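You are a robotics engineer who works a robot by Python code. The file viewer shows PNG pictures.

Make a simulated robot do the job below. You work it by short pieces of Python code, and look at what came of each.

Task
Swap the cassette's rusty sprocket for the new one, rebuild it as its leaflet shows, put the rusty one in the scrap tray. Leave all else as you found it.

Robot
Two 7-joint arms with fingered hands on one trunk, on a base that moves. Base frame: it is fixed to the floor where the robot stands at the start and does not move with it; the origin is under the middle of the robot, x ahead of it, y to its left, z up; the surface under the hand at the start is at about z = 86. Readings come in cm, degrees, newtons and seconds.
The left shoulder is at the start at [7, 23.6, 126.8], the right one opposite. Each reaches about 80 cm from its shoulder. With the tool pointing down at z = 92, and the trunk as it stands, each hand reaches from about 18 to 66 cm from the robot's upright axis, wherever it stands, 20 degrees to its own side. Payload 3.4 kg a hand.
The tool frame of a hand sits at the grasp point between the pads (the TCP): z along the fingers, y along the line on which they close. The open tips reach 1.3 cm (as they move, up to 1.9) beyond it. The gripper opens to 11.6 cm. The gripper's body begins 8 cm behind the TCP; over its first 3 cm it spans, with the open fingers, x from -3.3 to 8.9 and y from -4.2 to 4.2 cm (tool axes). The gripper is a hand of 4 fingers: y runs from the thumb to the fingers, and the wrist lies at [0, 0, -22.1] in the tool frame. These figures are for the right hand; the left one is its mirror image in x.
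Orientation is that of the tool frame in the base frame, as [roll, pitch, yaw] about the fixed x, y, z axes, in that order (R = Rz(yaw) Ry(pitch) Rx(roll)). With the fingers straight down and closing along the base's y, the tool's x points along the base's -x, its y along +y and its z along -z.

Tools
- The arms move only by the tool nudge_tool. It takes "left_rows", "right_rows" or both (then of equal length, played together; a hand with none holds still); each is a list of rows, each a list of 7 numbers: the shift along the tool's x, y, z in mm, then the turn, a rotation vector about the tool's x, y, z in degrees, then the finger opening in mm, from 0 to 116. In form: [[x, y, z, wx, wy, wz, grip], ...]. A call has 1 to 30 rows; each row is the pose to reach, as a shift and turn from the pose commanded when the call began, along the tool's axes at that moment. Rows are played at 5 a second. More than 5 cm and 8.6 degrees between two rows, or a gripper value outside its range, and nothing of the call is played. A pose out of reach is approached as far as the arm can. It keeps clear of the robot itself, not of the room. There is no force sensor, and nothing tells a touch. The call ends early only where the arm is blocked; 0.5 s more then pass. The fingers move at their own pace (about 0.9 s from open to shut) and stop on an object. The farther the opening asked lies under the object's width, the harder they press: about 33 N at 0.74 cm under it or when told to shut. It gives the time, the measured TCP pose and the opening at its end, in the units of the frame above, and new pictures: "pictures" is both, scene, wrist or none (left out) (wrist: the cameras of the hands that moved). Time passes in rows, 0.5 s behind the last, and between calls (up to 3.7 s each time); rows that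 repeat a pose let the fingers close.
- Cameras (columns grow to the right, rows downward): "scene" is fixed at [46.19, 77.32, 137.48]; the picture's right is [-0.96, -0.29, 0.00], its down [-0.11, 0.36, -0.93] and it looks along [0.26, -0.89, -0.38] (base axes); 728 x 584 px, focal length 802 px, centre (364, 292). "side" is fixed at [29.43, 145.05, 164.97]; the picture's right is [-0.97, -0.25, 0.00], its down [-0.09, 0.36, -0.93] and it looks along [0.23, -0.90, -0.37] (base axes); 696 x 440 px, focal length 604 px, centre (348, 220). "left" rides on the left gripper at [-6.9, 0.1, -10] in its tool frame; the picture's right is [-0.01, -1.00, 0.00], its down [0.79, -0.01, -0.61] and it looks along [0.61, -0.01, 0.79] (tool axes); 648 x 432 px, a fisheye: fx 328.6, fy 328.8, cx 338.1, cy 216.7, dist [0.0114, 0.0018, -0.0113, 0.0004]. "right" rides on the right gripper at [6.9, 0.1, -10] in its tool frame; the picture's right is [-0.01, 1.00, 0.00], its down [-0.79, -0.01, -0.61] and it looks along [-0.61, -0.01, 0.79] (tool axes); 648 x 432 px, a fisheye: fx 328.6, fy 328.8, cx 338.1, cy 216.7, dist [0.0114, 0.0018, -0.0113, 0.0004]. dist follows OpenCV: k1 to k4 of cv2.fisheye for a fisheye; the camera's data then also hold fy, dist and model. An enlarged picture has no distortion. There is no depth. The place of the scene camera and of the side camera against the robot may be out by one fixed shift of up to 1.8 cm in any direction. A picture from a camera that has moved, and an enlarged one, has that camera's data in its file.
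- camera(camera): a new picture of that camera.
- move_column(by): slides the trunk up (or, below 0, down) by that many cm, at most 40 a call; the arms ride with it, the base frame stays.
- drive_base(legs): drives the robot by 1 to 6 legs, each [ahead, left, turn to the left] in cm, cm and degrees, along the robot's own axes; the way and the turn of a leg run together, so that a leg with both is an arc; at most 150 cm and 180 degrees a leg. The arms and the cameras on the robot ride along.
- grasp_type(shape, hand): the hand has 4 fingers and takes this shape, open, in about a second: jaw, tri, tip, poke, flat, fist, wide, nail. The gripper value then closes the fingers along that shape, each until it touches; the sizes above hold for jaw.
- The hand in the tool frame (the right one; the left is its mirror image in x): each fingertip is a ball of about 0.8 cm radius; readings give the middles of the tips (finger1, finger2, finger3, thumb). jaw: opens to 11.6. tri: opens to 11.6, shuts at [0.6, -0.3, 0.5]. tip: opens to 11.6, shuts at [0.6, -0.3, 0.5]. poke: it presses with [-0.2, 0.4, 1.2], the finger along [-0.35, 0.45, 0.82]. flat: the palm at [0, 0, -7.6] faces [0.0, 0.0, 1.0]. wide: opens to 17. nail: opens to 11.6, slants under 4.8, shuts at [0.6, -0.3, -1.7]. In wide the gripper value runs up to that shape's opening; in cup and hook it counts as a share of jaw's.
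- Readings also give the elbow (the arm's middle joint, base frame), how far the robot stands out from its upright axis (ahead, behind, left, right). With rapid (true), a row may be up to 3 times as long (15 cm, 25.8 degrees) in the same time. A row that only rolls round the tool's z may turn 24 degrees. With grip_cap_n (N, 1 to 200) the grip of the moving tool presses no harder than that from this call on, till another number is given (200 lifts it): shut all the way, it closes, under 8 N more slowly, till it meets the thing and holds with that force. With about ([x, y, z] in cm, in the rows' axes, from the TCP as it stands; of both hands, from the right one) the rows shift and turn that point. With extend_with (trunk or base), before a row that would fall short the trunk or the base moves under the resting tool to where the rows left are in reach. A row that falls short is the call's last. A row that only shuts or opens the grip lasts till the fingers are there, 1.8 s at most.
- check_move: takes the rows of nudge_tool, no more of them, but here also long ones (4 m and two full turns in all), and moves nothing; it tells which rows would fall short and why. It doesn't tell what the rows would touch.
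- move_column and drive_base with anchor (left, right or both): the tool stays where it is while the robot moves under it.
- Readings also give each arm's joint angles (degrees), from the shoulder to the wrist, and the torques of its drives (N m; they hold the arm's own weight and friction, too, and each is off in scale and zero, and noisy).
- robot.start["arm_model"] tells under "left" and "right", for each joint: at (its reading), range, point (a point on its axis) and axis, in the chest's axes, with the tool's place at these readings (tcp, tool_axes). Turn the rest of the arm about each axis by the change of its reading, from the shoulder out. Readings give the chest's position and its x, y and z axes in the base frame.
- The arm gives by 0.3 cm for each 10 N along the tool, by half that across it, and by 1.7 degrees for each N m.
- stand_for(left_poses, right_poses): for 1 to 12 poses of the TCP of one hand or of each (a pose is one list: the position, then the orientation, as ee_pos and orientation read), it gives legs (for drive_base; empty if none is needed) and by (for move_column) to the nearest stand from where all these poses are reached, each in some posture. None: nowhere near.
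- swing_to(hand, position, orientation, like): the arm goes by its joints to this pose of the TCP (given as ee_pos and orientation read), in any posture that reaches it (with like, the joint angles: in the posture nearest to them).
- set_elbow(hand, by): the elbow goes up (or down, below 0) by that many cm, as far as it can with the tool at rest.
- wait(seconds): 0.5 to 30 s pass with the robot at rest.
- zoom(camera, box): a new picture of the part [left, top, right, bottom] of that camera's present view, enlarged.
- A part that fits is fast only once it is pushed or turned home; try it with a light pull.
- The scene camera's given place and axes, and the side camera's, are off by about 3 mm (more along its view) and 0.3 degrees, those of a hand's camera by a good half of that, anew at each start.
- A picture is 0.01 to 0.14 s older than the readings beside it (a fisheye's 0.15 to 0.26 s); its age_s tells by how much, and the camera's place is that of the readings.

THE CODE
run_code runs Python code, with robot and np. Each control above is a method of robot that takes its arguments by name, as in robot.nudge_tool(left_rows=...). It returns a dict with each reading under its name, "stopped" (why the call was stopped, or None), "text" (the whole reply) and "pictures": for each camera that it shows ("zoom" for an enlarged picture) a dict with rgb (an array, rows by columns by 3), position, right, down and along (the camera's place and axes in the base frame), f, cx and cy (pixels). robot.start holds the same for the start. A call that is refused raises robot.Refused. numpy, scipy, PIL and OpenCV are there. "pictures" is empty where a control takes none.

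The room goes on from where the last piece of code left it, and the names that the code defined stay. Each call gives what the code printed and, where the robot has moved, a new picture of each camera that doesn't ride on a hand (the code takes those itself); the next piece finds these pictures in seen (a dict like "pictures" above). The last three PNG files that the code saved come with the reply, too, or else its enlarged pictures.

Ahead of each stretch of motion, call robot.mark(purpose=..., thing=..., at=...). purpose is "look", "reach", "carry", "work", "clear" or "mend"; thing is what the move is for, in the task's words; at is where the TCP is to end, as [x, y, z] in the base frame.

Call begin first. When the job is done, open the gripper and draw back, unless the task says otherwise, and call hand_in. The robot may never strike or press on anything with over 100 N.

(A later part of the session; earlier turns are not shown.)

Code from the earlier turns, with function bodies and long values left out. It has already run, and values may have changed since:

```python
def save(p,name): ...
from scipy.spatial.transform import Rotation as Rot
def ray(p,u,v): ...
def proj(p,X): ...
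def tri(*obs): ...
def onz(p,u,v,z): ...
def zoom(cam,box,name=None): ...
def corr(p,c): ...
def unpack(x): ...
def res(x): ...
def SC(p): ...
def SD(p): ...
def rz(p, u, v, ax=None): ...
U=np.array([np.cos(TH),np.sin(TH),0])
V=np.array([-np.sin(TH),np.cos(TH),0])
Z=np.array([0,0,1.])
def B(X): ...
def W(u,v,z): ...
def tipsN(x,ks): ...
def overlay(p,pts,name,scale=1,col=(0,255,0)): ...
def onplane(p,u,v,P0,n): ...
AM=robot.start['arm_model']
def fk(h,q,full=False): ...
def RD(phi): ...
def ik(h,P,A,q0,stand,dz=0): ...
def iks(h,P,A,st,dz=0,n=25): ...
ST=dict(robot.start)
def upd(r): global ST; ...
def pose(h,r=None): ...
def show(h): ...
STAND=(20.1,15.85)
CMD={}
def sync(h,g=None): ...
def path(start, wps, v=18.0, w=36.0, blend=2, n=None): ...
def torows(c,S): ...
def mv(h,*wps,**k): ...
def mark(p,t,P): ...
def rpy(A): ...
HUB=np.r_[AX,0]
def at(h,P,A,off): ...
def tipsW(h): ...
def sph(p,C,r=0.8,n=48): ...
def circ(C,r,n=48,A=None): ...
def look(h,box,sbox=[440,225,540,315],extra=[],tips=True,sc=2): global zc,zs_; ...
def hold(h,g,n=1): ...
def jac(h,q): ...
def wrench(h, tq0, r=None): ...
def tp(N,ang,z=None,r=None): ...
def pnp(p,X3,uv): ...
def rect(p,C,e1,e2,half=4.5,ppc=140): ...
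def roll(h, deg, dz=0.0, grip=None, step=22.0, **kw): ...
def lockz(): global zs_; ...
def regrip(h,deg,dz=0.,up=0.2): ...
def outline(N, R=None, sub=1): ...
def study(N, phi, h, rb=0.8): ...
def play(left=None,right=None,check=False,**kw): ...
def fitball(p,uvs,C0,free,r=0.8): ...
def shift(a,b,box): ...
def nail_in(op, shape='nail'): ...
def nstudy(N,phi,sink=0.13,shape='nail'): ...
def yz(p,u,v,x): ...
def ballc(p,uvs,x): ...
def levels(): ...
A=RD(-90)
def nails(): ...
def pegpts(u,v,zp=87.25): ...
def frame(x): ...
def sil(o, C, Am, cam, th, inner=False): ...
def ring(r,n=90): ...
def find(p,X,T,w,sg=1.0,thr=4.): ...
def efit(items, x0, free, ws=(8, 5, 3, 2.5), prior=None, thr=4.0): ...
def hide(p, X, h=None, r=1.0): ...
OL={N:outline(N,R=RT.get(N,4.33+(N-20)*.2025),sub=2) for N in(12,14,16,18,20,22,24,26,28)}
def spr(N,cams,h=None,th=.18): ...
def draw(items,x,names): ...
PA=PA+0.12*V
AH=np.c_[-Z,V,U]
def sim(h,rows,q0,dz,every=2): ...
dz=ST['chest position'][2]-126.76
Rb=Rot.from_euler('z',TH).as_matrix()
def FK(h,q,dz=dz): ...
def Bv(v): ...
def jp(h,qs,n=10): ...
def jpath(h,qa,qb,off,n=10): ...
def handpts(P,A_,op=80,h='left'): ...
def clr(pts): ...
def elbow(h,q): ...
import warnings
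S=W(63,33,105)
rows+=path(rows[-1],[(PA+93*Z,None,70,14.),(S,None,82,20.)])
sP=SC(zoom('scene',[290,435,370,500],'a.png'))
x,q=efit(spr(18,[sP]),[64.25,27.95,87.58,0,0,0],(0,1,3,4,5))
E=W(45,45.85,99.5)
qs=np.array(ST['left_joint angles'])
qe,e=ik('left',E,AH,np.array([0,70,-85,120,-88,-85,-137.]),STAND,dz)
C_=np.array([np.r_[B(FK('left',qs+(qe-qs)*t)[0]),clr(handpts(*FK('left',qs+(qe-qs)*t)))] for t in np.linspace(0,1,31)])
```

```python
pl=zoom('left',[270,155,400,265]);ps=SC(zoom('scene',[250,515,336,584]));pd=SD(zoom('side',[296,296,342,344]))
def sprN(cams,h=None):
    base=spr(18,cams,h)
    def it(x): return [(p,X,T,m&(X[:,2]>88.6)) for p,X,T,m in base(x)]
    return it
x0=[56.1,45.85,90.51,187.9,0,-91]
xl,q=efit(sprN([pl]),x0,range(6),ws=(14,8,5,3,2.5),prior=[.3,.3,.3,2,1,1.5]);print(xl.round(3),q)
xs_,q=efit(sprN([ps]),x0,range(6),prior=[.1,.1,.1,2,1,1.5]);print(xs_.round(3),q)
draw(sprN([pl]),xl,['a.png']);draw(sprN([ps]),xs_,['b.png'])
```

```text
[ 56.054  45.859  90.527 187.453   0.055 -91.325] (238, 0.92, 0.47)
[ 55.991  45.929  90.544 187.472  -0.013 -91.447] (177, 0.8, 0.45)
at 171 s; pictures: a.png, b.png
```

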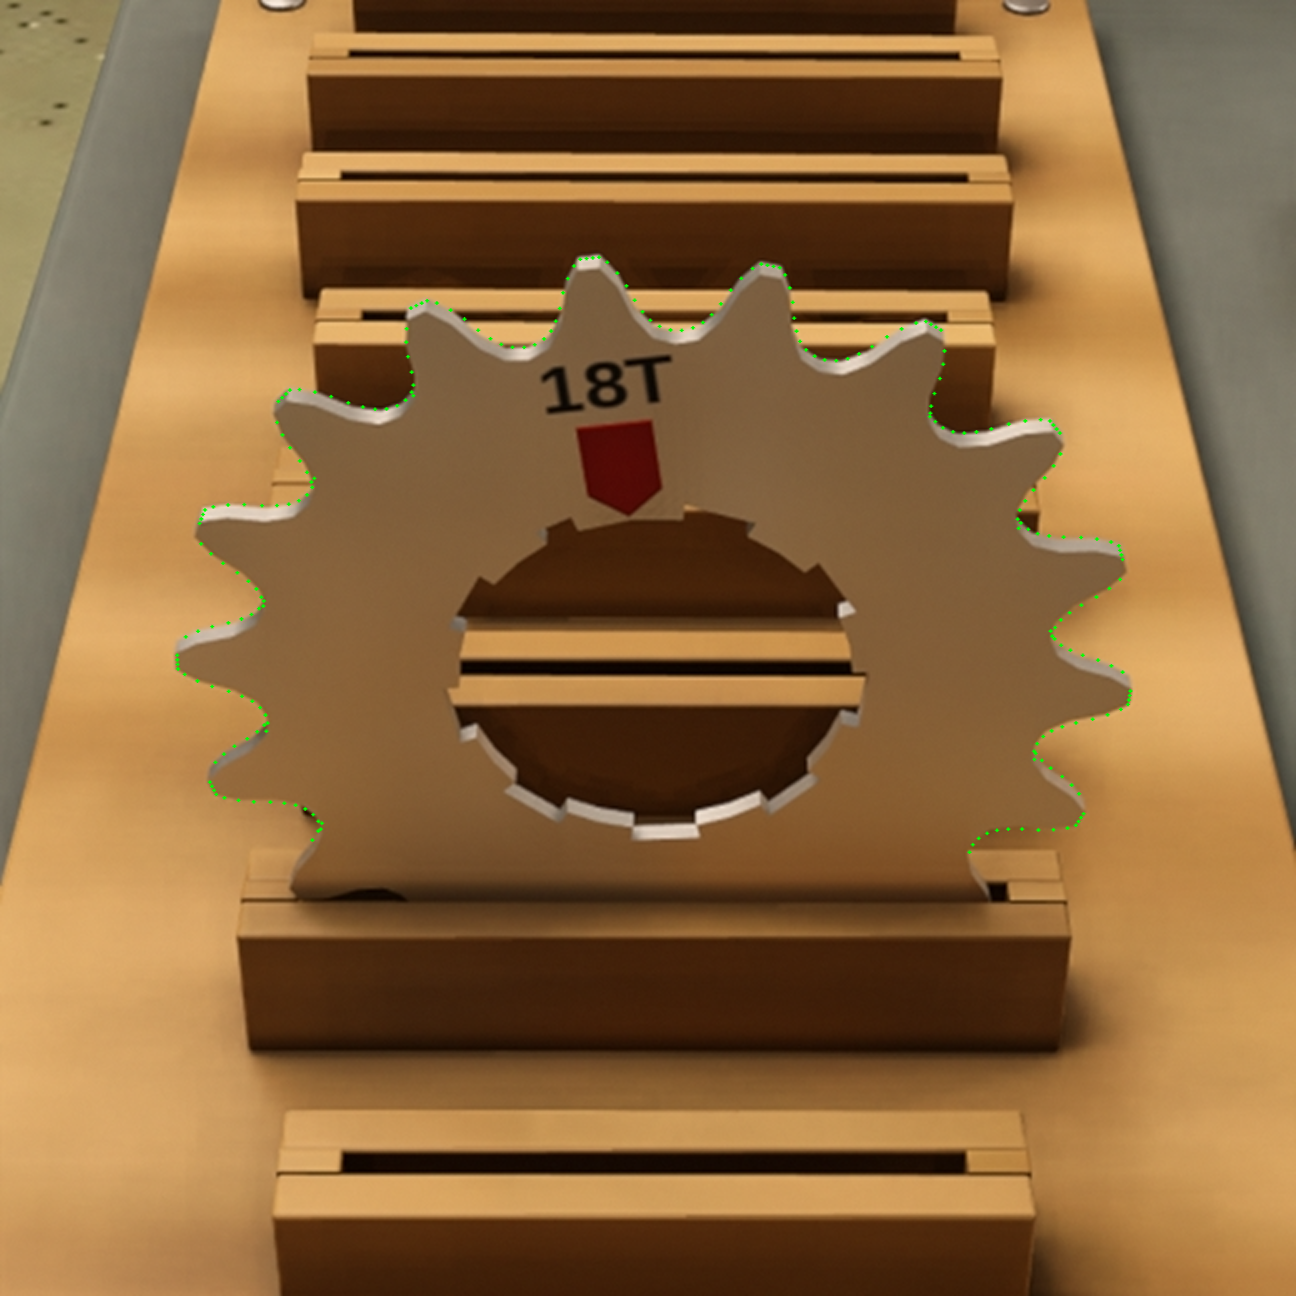

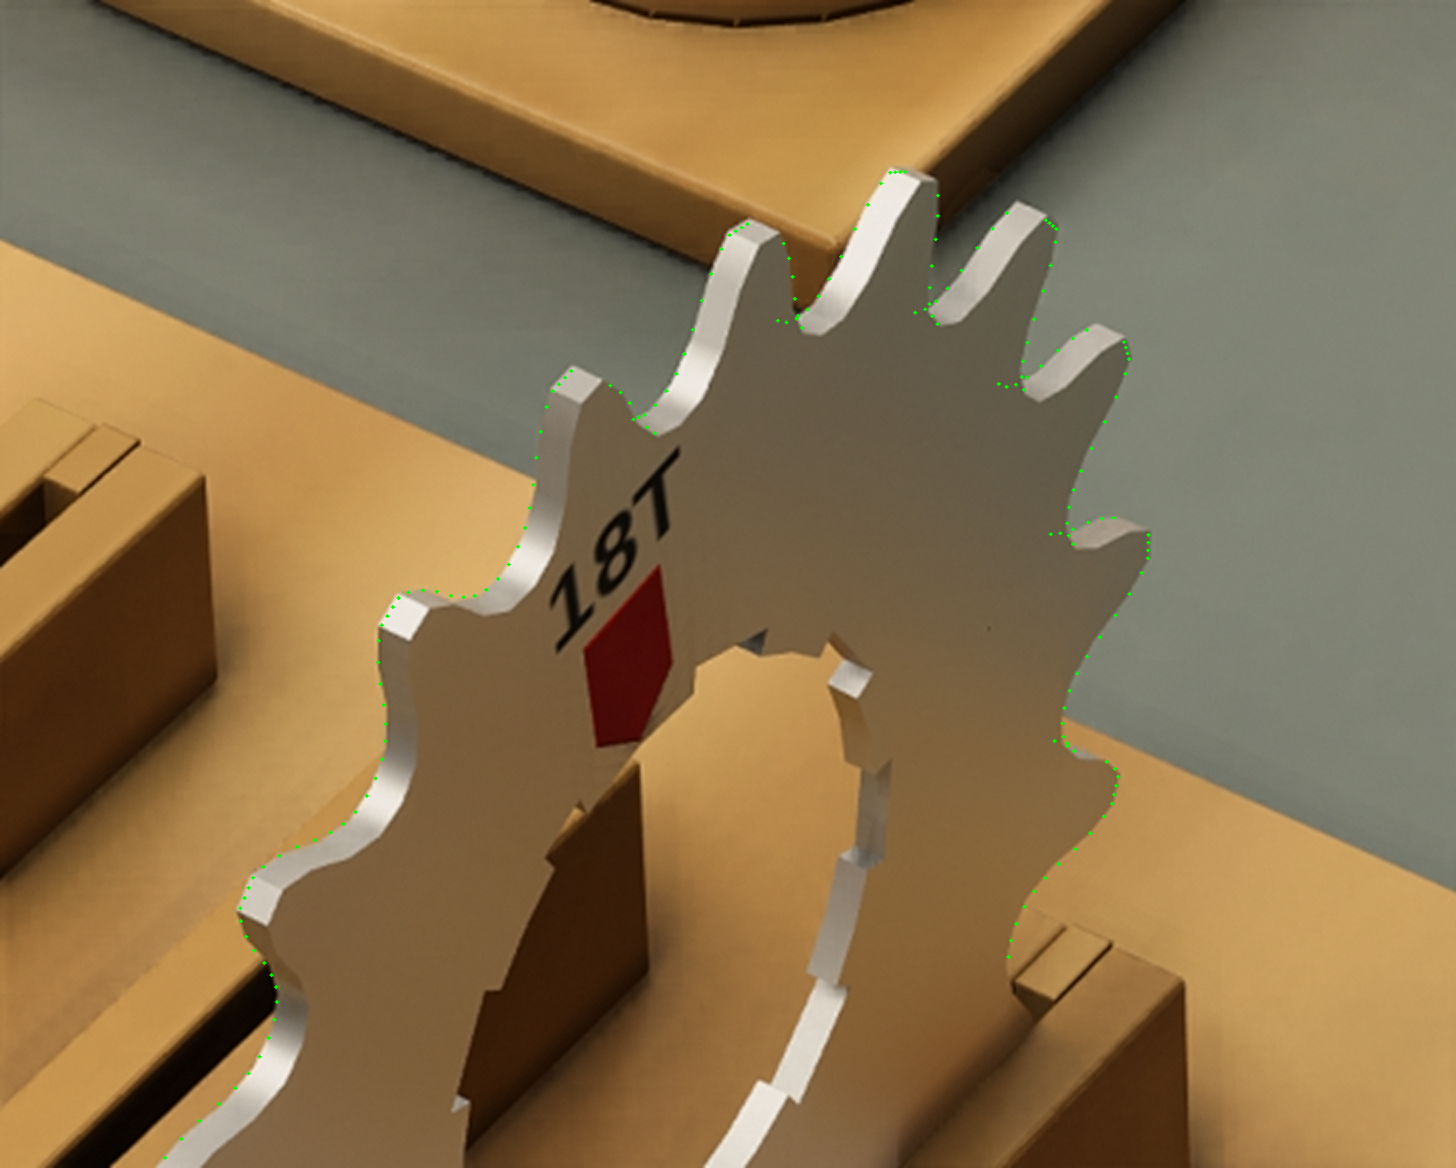

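```python
o1,d1=ray(pl,535,468.5);o2,d2=ray(ps,591.5,492.5)
t=np.linalg.lstsq(np.c_[d1,-d2],o2-o1,rcond=None)[0];print(B(o1+t[0]*d1),B(o2+t[1]*d2))
GN=W(55.9,45.76,91.27)
rows=mv('left',(GN-5*U+0.8*Z,None,82,14.),(GN-1.6*U,None,82,8.))
print(play(left=rows,check=True)[:60])
r=play(left=rows,grip_cap_n=8)
tqL=np.array(ST['left_joint torques'])
pl=zoom('left',[190,90,490,330],'a.png');pd=SD(zoom('side',[296,290,386,356],'b.png'))
xl,q=efit(sprN([pl],'left'),xl,range(6),ws=(14,8,5,3,2.5),prior=[.3,.3,.3,2,1,1.5]);print(xl.round(3),q)
def intool(h,x):
    C,Am=frame(x);P_,A_=pose(h);return A_.T@(C-P_),A_.T@Am
print(intool('left',xl))
```

```text
[55.68  42.273 88.04 ] [55.636 42.301 87.984]
every row is in reach
left fingertips at the last pose, as n
left t 174.9 bench [54.295 45.927 91.36 ] rot vs down [ -0.12 -90.    -0.12] grip 8.24 jaw q [0.1, 64.8, -81.1, 105.0, -87.9, -81.1, -130.3] elbow [ 27.  63. 116.]
   tips [[-1.91, 4.88, 0.54], [1.91, 4.88, 0.53], [1.91, -4.91, 0.49], [-1.87, -4.92, 0.49]] tq [1.65, 7.14, 1.44, 1.81, -0.59, -0.73, 0.0]
   err(bench) [-0.005  0.167  0.09 ] [ 0.    0.   -0.15]
[ 56.344  45.884  90.467 187.524   0.138 -91.419] (230, 0.84, 0.41)
(array([ 0.893, -0.037,  2.049]), array([[-0.991,  0.131,  0.025],
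       [ 0.131,  0.991, -0.005],
       [-0.025, -0.002, -1.   ]]))
at 175 s; pictures: scene, side, a.png, b.png
```

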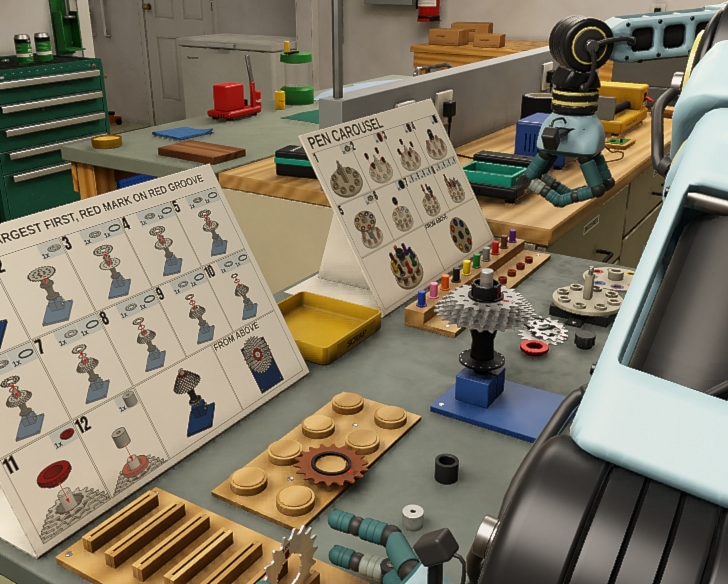

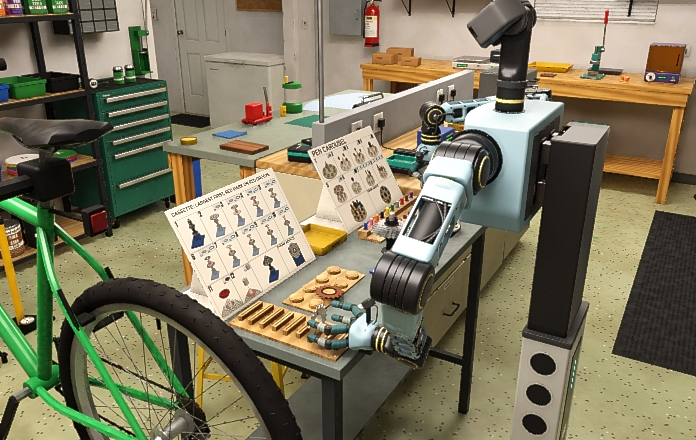

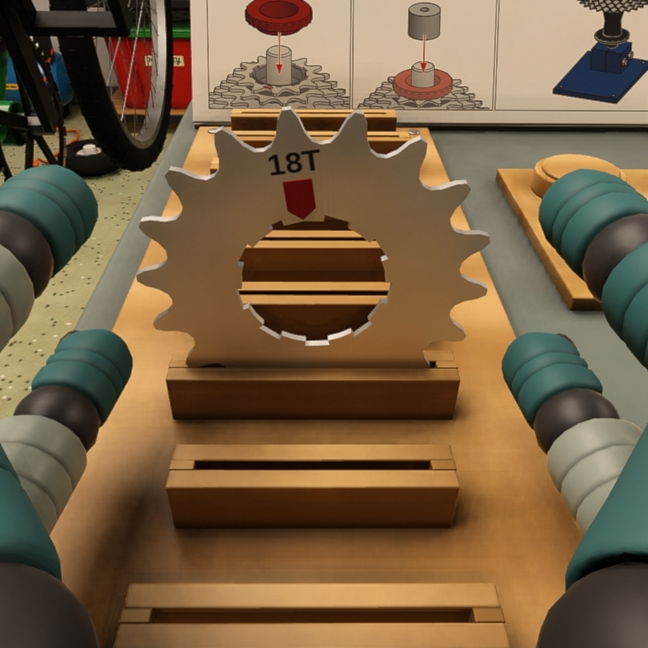

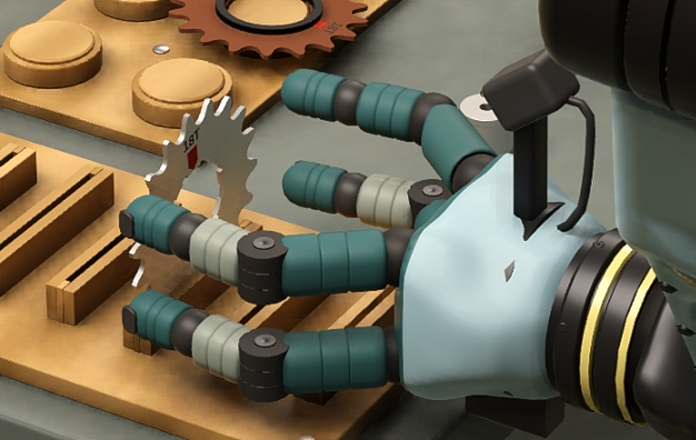

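```python
ps=SC(zoom('scene',[262,496,372,584]))
overlay(ps,np.vstack([sph(ps,t) for t in tipsW('left')]),'a.png',2)
pd=SD(zoom('side',[298,294,348,346]))
overlay(pd,np.vstack([sph(pd,t) for t in tipsW('left')]+[sprN([pd])(xs_)[0][1][::2]]),'b.png',2)
for R_ in(3.89,3.93):
    OL[18]=outline(18,R=R_,sub=2)
    x,q=efit(sprN([pl],'left'),xl,range(6),prior=[.3,.3,.3,2,1,1.5]);print(R_,x.round(3),q)
```

```text
3.89 [ 56.221  45.885  90.544 187.539   0.122 -91.384] (227, 0.88, 0.46)
3.93 [ 56.353  45.885  90.461 187.521   0.138 -91.423] (230, 0.84, 0.41)
at 179 s; pictures: a.png, b.png
```

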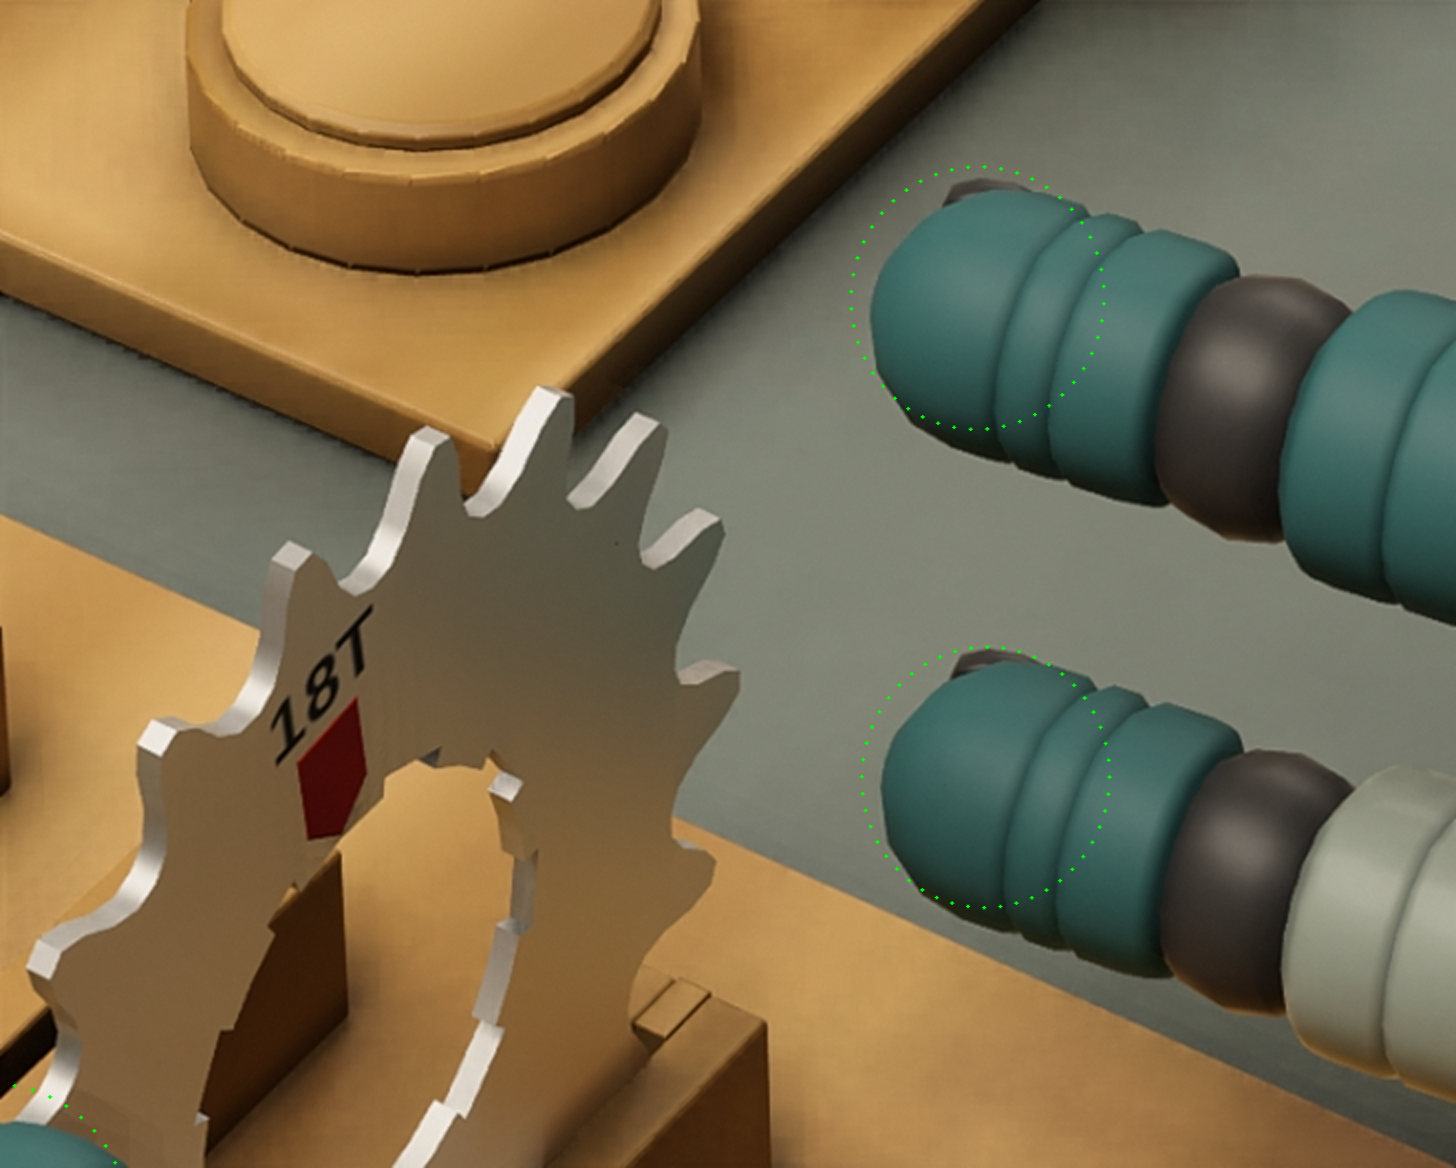

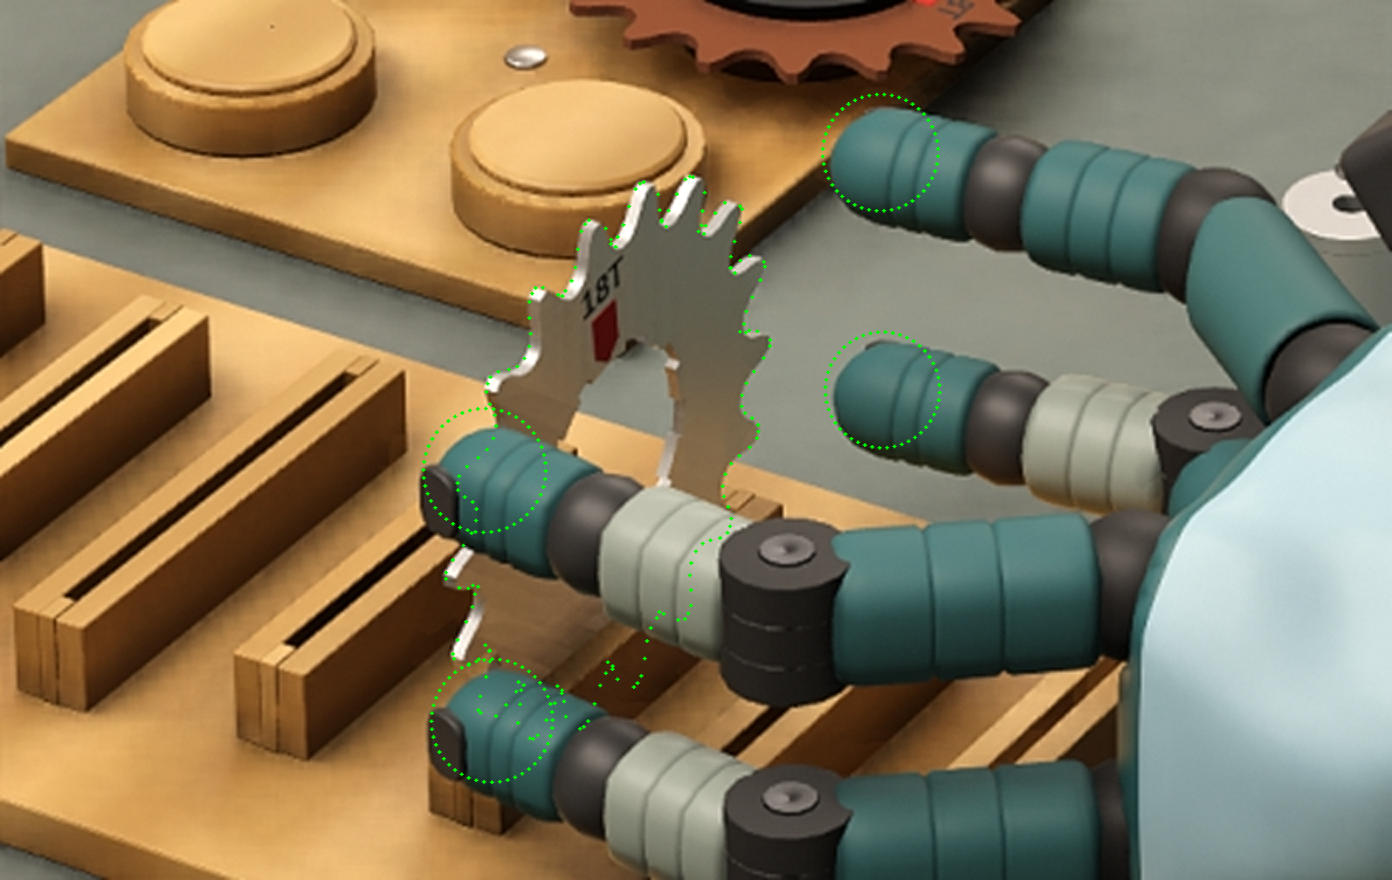

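```python
P_,A_=pose('left');print(A_.T@(np.array(pl['position'])-P_))
for i in range(3):
    c=robot.camera(camera='left')['pictures']['left'];print(A_.T@(np.array(c['position'])-P_))
GN=W(56.04,45.8,91.25)
mark('reach','new sprocket',GN)
rows=[[GN-d*U,AH,g] for d,g in[(1.1,82),(.45,82),(.08,81),(0,79),(0,76),(0,73),(0,70),(0,66),(0,0),(0,0)]]
r=play(left=rows,grip_cap_n=7)
print(wrench('left',tqL))
pl=zoom('left',[190,90,490,330],'a.png');ps=SC(zoom('scene',[250,505,350,584],'b.png'));pd=SD(zoom('side',[298,294,348,346],'c.png'))
```

```text
[-6.7   -0.084 -9.907]
[-6.7   -0.085 -9.875]
[-6.7   -0.085 -9.875]
[-6.7   -0.085 -9.875]
left t 183.7 bench [56.2   45.834 91.19 ] rot vs down [ -0.2 -90.   -0.2] grip 6.03 jaw q [1.8, 64.2, -79.9, 104.2, -86.6, -78.5, -130.4] elbow [ 28.  63. 116.]
   tips [[-1.86, 3.6, 0.36], [1.81, 4.01, 0.48], [1.92, -4.16, 0.53], [-1.91, -3.72, 0.46]] tq [0.93, 7.01, 1.67, 2.0, -0.8, -0.62, 0.02]
   err(bench) [ 0.16   0.034 -0.06 ] [ 0.    0.   -0.25]
[-0.67 -0.49  0.25 -0.02 -0.   -0.08]
at 185 s; pictures: scene, side, a.png, b.png, c.png
```

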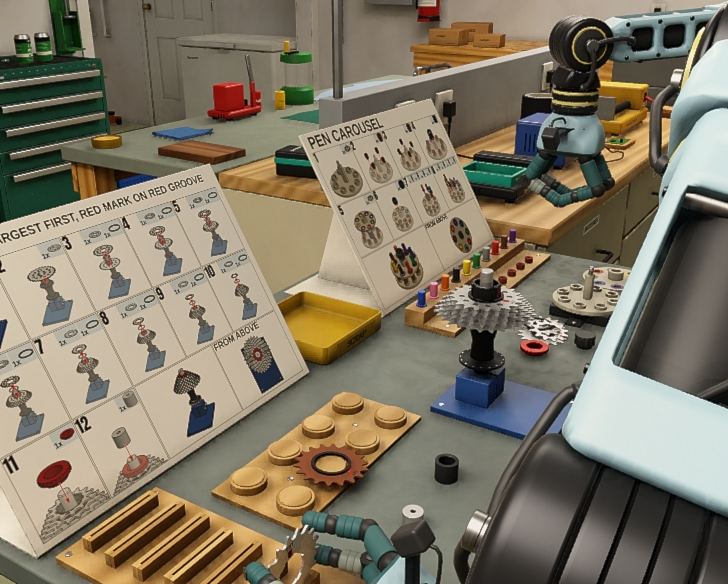

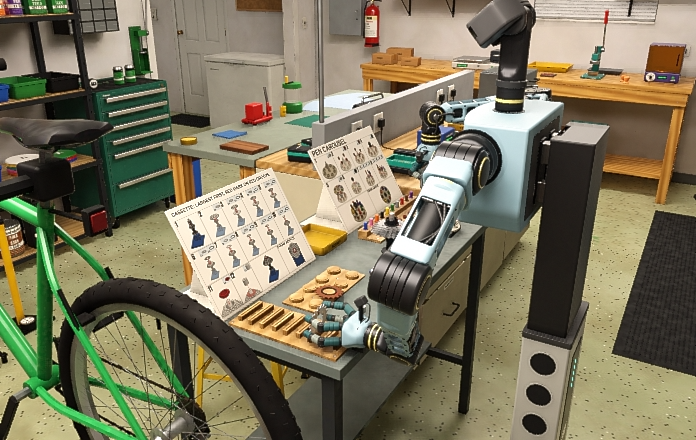

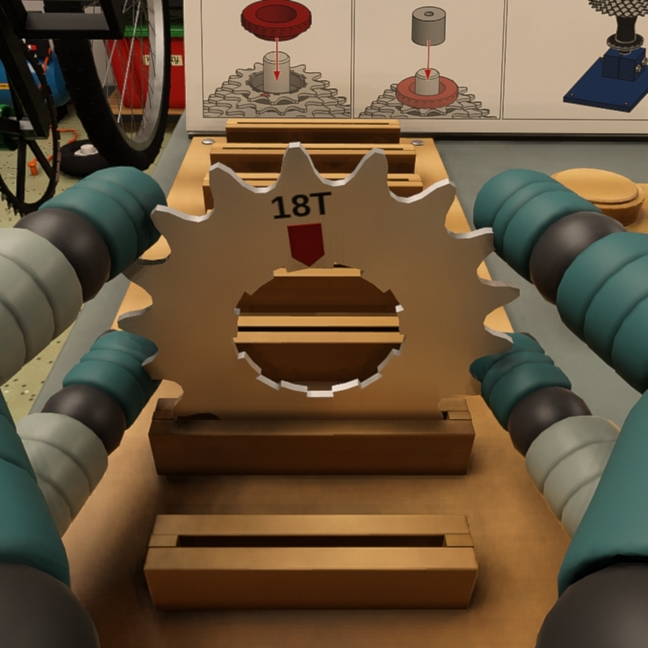

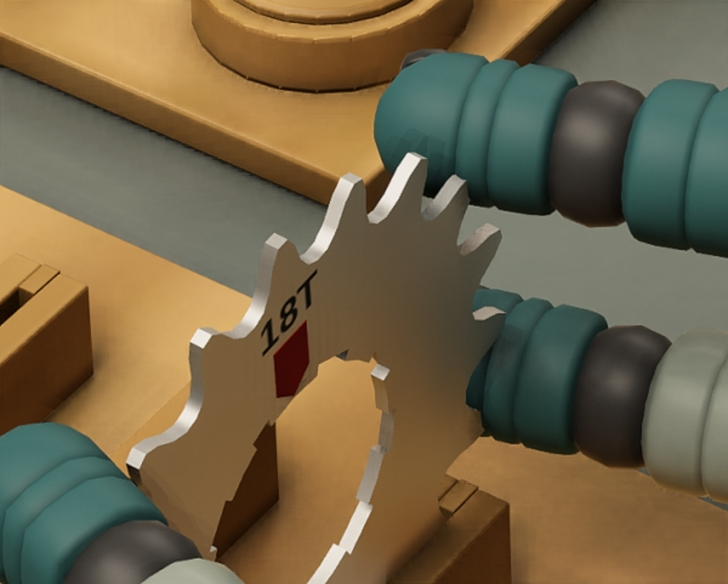

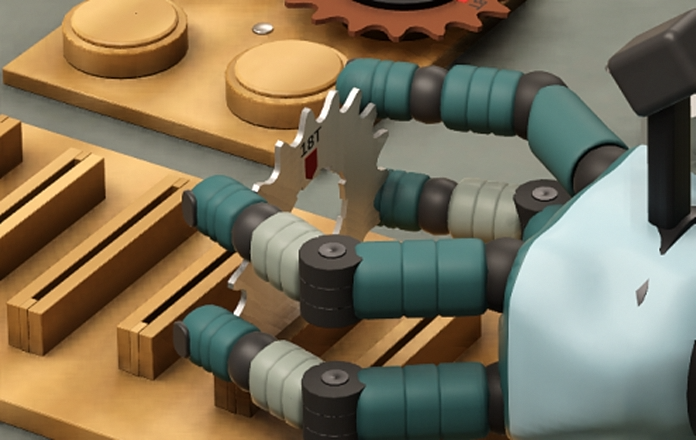

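```python
def intool(h,x,p):
    C,Am=frame(x);P_,A_=pose(h);P_=np.array(p['position'])-A_@np.array([-6.9 if h=='left' else 6.9,.1,-10]);return A_.T@(C-P_),A_.T@Am
xl,q=efit(sprN([pl],'left'),xl+[0.1,0,0,0,0,0],range(6),ws=(14,8,5,3,2.5),prior=[.3,.3,.3,2,1,1.5]);print(xl.round(3),q,intool('left',xl,pl))
mark('carry','new sprocket',HUB+101.2*Z)
rows=[[GN+z*Z-0.024*z*U,AH,0] for z in(.2,.6,1.2,2.0,2.8,3.3)]
r=play(left=rows)
print(wrench('left',tqL))
pl=zoom('left',[190,110,490,350]);ps=SC(zoom('scene',[245,480,365,584],'b.png'))
xl2,q=efit(spr(18,[pl],'left'),xl+[-.08,0,3.3,0,0,0],range(6),ws=(14,8,5,3,2.5),prior=[.3,.3,.3,2,1,1.5]);print(xl2.round(3),q,intool('left',xl2,pl))
draw(spr(18,[pl],'left'),xl2,['a.png'])
```

```text
[ 56.244  45.738  90.611 190.5    -0.171 -90.076] (66, 0.74, 0.56) (array([ 0.439, -0.007, -0.006]), array([[-0.983,  0.182,  0.001],
       [ 0.182,  0.983, -0.001],
       [-0.002, -0.001, -1.   ]]))
left t 186.6 bench [55.966 45.706 94.6  ] rot vs down [ -0.23 -89.81  -0.32] grip 4.58 jaw q [1.3, 69.7, -79.0, 112.7, -85.0, -78.7, -133.5] elbow [ 27.  64. 118.]
   tips [[-1.86, 2.15, 0.35], [1.95, 3.67, 0.43], [1.93, -3.65, 0.4], [-1.9, -2.7, 0.35]] tq [1.32, 7.67, 2.23, 1.99, -0.85, -0.93, 0.02]
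   err(bench) [ 0.005 -0.094  0.05 ] [ 0.11  0.17 -0.35]
[-0.49  0.64  1.61 -0.01  0.02 -0.14]
[ 55.547  45.801  94.196 190.071  -0.605 -94.396] (88, 0.74, 0.44) (array([ 0.223,  0.248, -0.431]), array([[-0.981,  0.174,  0.08 ],
       [ 0.175,  0.984,  0.004],
       [-0.078,  0.018, -0.997]]))
at 187 s; pictures: scene, side, b.png, a.png
```

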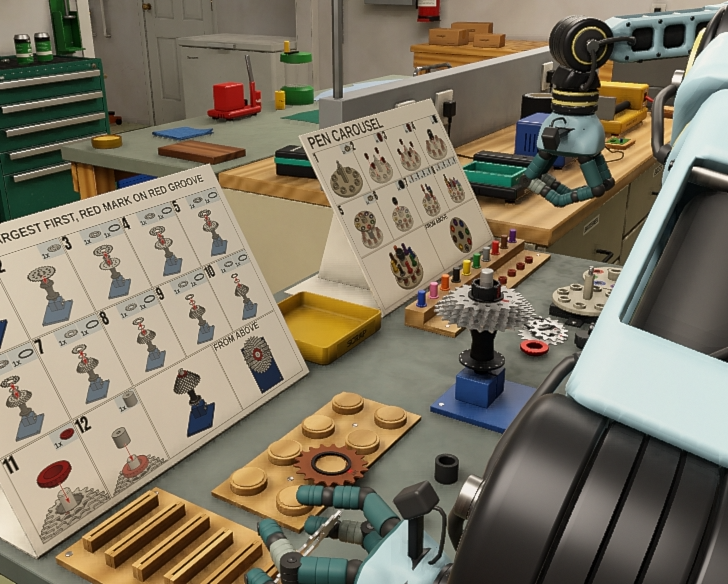

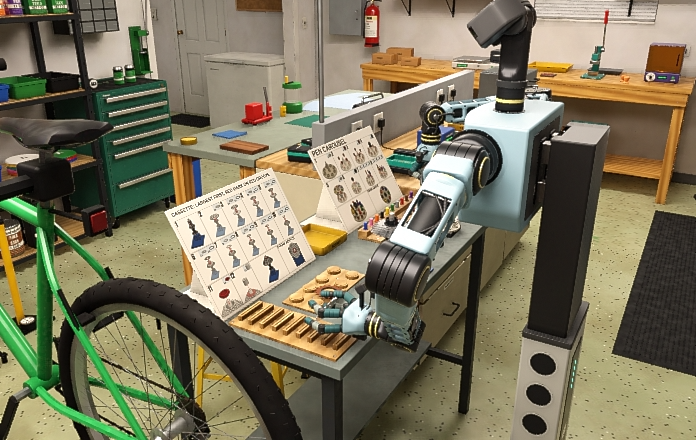

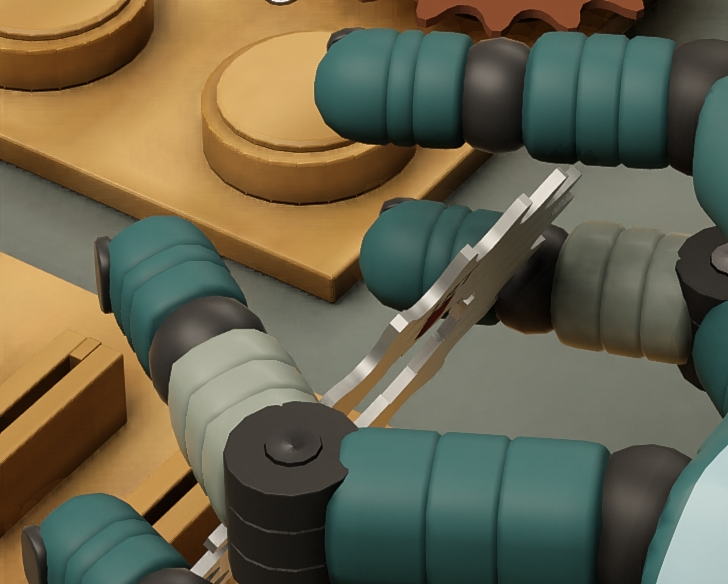

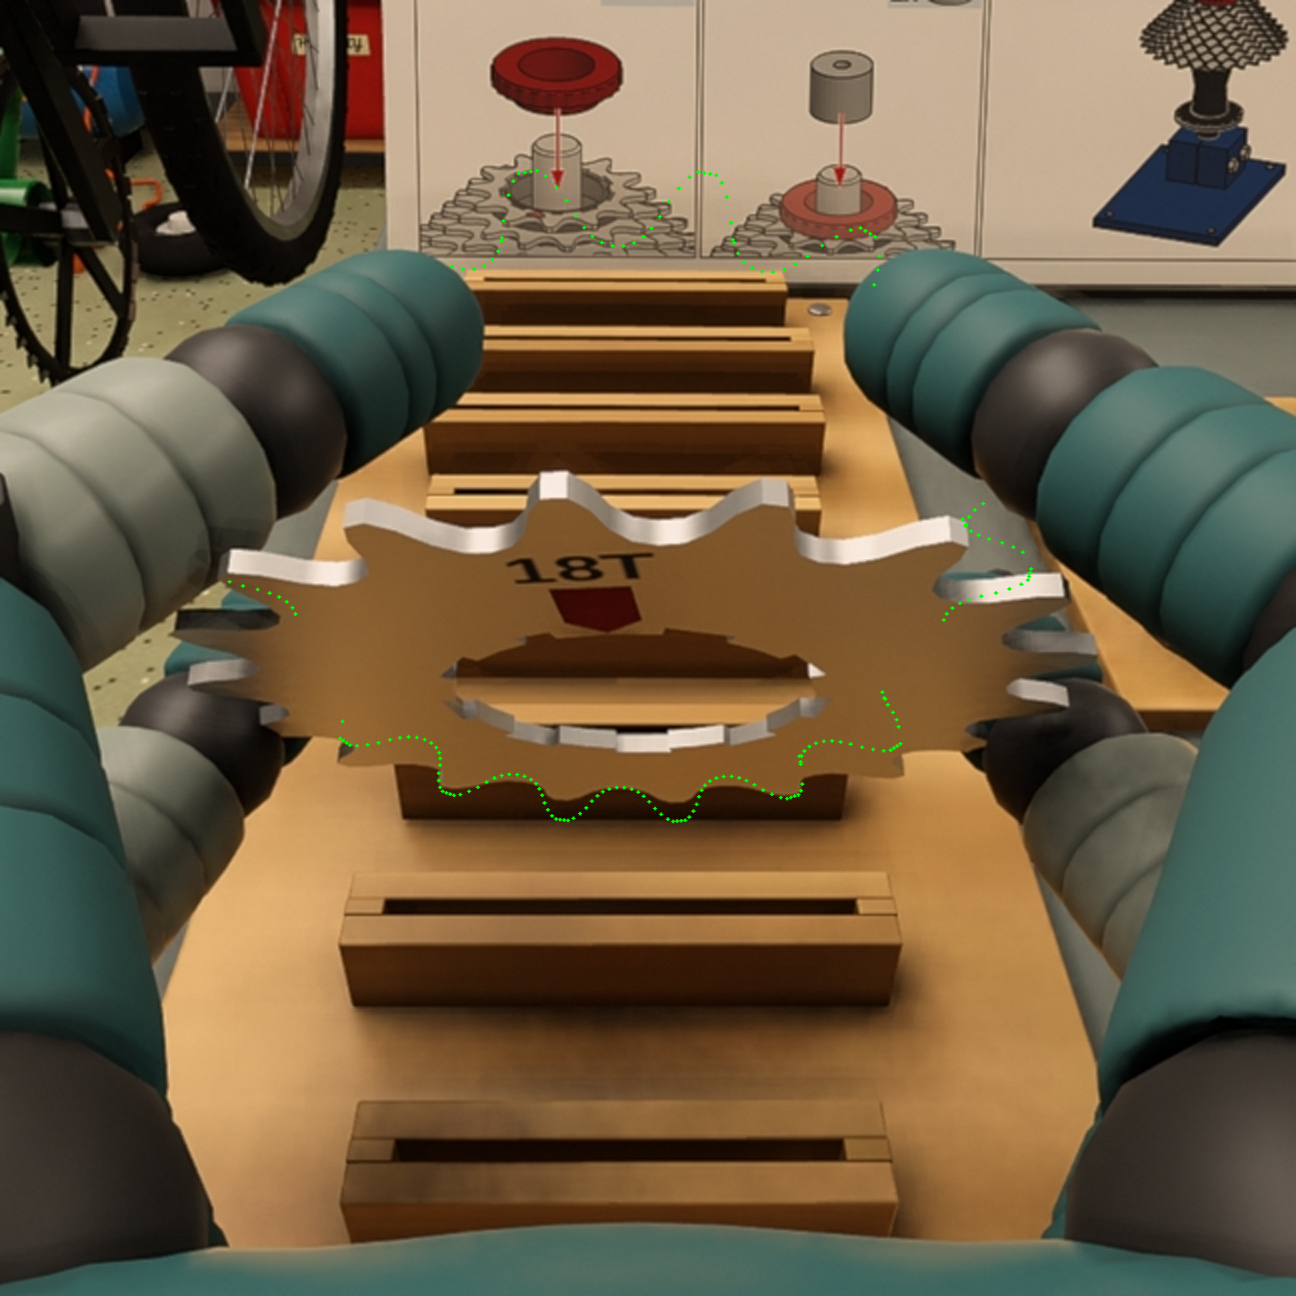

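```python
pl_a=pl
pl=zoom('left',[190,110,490,350]);ps=SC(zoom('scene',[245,480,365,584],'b.png'));pd=SD(zoom('side',[298,280,372,346],'c.png'))
print(shift(pl_a,pl,(480,500,720,650)))
best=None
for tv in(-120,-128,-135):
  for du in(-1.2,-1.8,-2.4):
    x,q=efit(spr(18,[pl]),[56+du,45.75,94.0,190,0,tv],range(6),ws=(24,14,8,5,3,2.5),prior=[1,1,1,10,5,10])
    if best is None or q[0]*q[1]>best[1][0]*best[1][1]: best=(x,q)
xl2,q=best;print(xl2.round(3),q,intool('left',xl2,pl))
draw(spr(18,[pl]),xl2,['a.png'])
```

```text
(0.0, 0.5, 1.0)
[  54.298   45.658   93.695  187.595   -0.521 -119.165] (312, 0.92, 0.25) (array([ 0.718,  0.088, -1.706]), array([[-0.864,  0.112,  0.49 ],
       [ 0.13 ,  0.992,  0.003],
       [-0.486,  0.067, -0.872]]))
at 190 s; pictures: b.png, c.png, a.png
```

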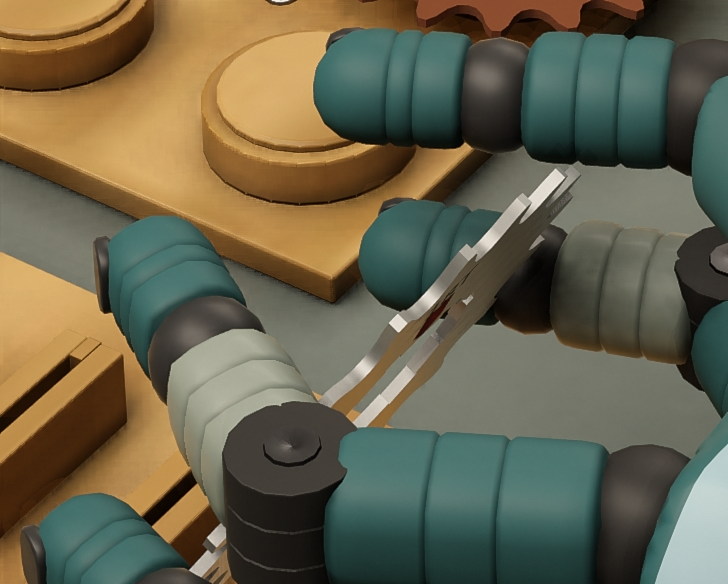

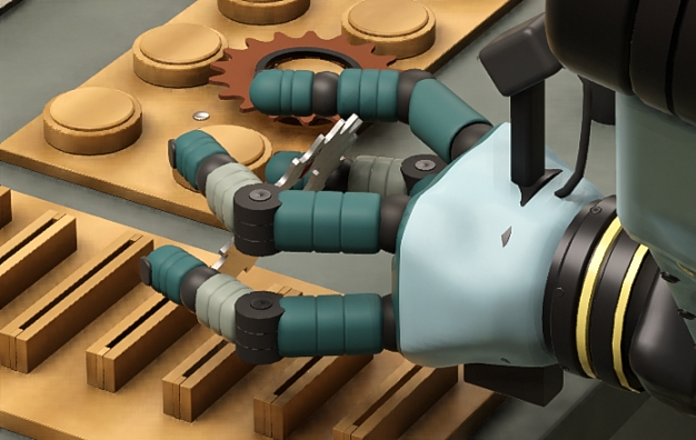

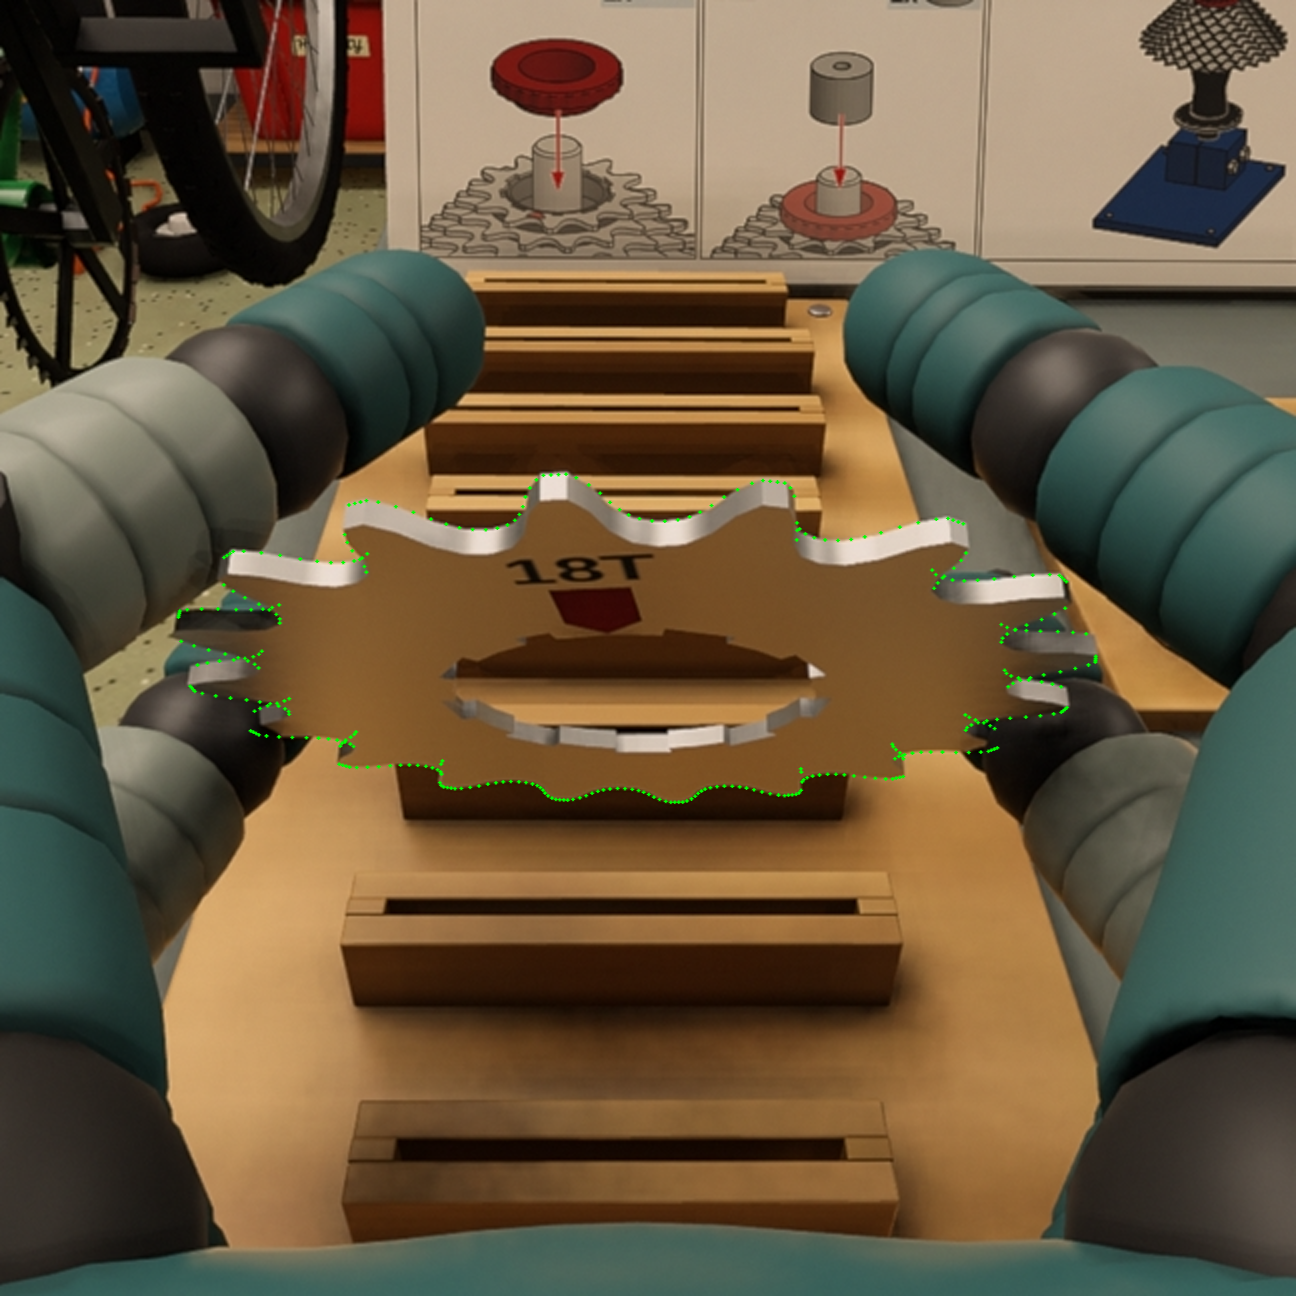

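```python
# block tops from the picture taken at the end of the swing is gone; use the present one
for nm,pts in dict(b1=[(345,1105),(893,1103),(342,1161),(897,1161)],b2=[(352,874),(888,874),(341,944),(901,944)],b4=[(432,477),(818,477)],b5=[(428,396),(822,396),(425,424),(824,424)]).items():
    print(nm,[B(onz(pl,u/2,v/2,88.1))[:2].round(2) for u,v in pts])
qa=np.array(ST['left_joint angles']);dz=ST['chest position'][2]-126.76
for q_ in iks('left',W(56.1,45.85,93),RD(180),STAND,dz,n=20)[:8]: print(round(q_[0]),q_[1].round(0))
qb,e=ik('left',W(56.1,45.85,94),RD(180),np.array([60,65,-100,115,60,-60,-30.]),STAND,dz);print(qb.round(0),e)
jp('left',[qa,qb])
```

```text
b1 [array([53.62, 48.9 ]), array([53.64, 42.7 ]), array([52.97, 48.81]), array([52.97, 42.76])]
b2 [array([56.9, 49.4]), array([56.92, 42.22]), array([55.78, 49.34]), array([55.79, 42.23])]
b4 [array([66.73, 49.58]), array([66.79, 41.98])]
b5 [array([69.99, 50.08]), array([70.06, 41.51]), array([68.79, 49.99]), array([68.86, 41.61])]
23 [  78.   75. -106.  121. -108.   68.  140.]
23 [  94.   73. -124.  121.   74.  -64.  -39.]
23 [  27.   73.  -51.  121. -115.   79.  135.]
23 [   5.   62.  -25.  121. -123.   90.  129.]
23 [  74.   76. -102.  121.   71.  -69.  -41.]
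23 [ 54.  76. -81. 121.  69. -73. -42.]
4 [ -62.  117.   27.  121. -100.   52.  144.]
0 [-50. 147.   3. 121. -79.  23. 144.]
[ 68.  77. -94. 122.  71. -71. -41.] 0.00033315958377702555
0.0 [56. 46. 95.] z [ 1.   -0.01  0.  ] x [ 0. -0. -1.] wrist [34. 46. 95.] [   1.   70.  -79.  113.  -85.  -79. -134.]
0.1 [59. 49. 93.] z [ 0.98  0.16 -0.1 ] x [-0.07 -0.23 -0.97] wrist [37. 46. 96.] [   8.   70.  -81.  114.  -69.  -78. -124.]
0.2 [61. 52. 92.] z [ 0.93  0.3  -0.22] x [-0.06 -0.46 -0.88] wrist [40. 46. 97.] [  15.   71.  -82.  115.  -54.  -77. -115.]
0.3 [62. 55. 91.] z [ 0.84  0.41 -0.35] x [ 0.02 -0.66 -0.75] wrist [43. 46. 99.] [  21.   72.  -84.  116.  -38.  -77. -106.]
0.4 [62. 56. 90.] z [ 0.73  0.48 -0.48] x [ 0.16 -0.8  -0.57] wrist [ 46.  46. 101.] [ 28.  73. -85. 117. -22. -76. -97.]
0.5 [62. 57. 90.] z [ 0.61  0.51 -0.61] x [ 0.34 -0.86 -0.38] wrist [ 48.  46. 103.] [ 35.  73. -87. 117.  -7. -75. -87.]
0.6 [61. 57. 89.] z [ 0.48  0.49 -0.73] x [ 0.53 -0.82 -0.2 ] wrist [ 50.  46. 105.] [ 41.  74. -88. 118.   9. -74. -78.]
0.7 [60. 55. 89.] z [ 0.35  0.42 -0.84] x [ 0.72 -0.69 -0.05] wrist [ 52.  46. 108.] [ 48.  75. -90. 119.  24. -74. -69.]
0.8 [59. 53. 90.] z [ 0.22  0.31 -0.92] x [ 0.87 -0.49  0.04] wrist [ 54.  46. 111.] [ 55.  75. -91. 120.  40. -73. -60.]
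0.9 [57. 50. 92.] z [ 0.1   0.17 -0.98] x [ 0.97 -0.25  0.06] wrist [ 55.  46. 113.] [ 61.  76. -93. 121.  56. -72. -50.]
1.0 [56. 46. 94.] z [ 0.  0. -1.] x [ 1. -0.  0.] wrist [ 56.  46. 116.] [ 68.  77. -94. 122.  71. -71. -41.]
at 190 s; pictures: none, as the robot has not moved
```

```python
GR=W(56.15,45.8,0)
mark('mend','new sprocket',GR+89.8*Z)
wp=[]
for t in np.linspace(0,1,11)[1:]:
    _,A_=FK('left',qa+(qb-qa)*t);s=np.sin(np.pi*t)
    wp.append((CMD['left'][0]*(1-t)+(GR+92.5*Z)*t+s*(4*U+5*V)+s**.7*3.5*Z,A_ if t<1 else RD(180),0))
wp.append((GR+90.2*Z,RD(180),0,6.))
rows=mv('left',*wp,v=15,w=40);print(len(rows))
print(min(handpts(P,A_,60)[:,2].min() for P,A_,g in rows[:-4]))
t=play(left=rows,check=True);print(t[:200])
if t.startswith('every') and len(rows)<=30:
    r=play(left=rows);tqL=np.array(ST['left_joint torques'])
    pl=zoom('left',[190,110,490,350]);pd=SD(zoom('side',[286,280,356,346],'c.png'));ps=SC(zoom('scene',[215,480,355,584],'b.png'))
    xl3,q=efit(spr(18,[pl]),[56.87,45.7,91.9,7.5,0,29],range(6),ws=(24,14,8,5,3,2.5),prior=[1,1,1,10,5,10]);print(xl3.round(3),q,intool('left',xl3,pl))
    draw(spr(18,[pl]),xl3,['a.png'])
```

```text
26
91.68648606146898
every row is in reach
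left fingertips at the last pose, as now bent (base frame): [[64.0, 27.5, 89.9], [67.2, 25.0, 89.7], [69.2, 32.1, 89.8], [65.3, 32.2, 89.8]]
left t 195.5 bench [56.12  45.749 90.24 ] rot vs down [   0.     -0.   -179.95] grip 0.0 jaw q [-0.6, 52.3, -18.9, 118.1, 48.3, -92.8, -56.9] elbow [ 29.  61. 113.]
   tips [[-1.94, 0.47, 0.45], [1.91, 0.46, 0.51], [1.83, -0.6, 0.55], [-1.83, -0.66, 0.46]] tq [4.79, 6.59, 4.51, 2.15, -0.08, -0.08, -0.08]
   err(bench) [-0.03  -0.051  0.04 ] [-0.    0.    0.05]
[56.888 45.588 92.211  7.755  3.73  26.956] (81, 0.69, 0.69) (array([ 0.62 ,  0.174, -2.041]), array([[-0.887,  0.09 ,  0.452],
       [ 0.134,  0.989,  0.065],
       [-0.441,  0.119, -0.889]]))
at 196 s; pictures: scene, side, c.png, b.png, a.png
```

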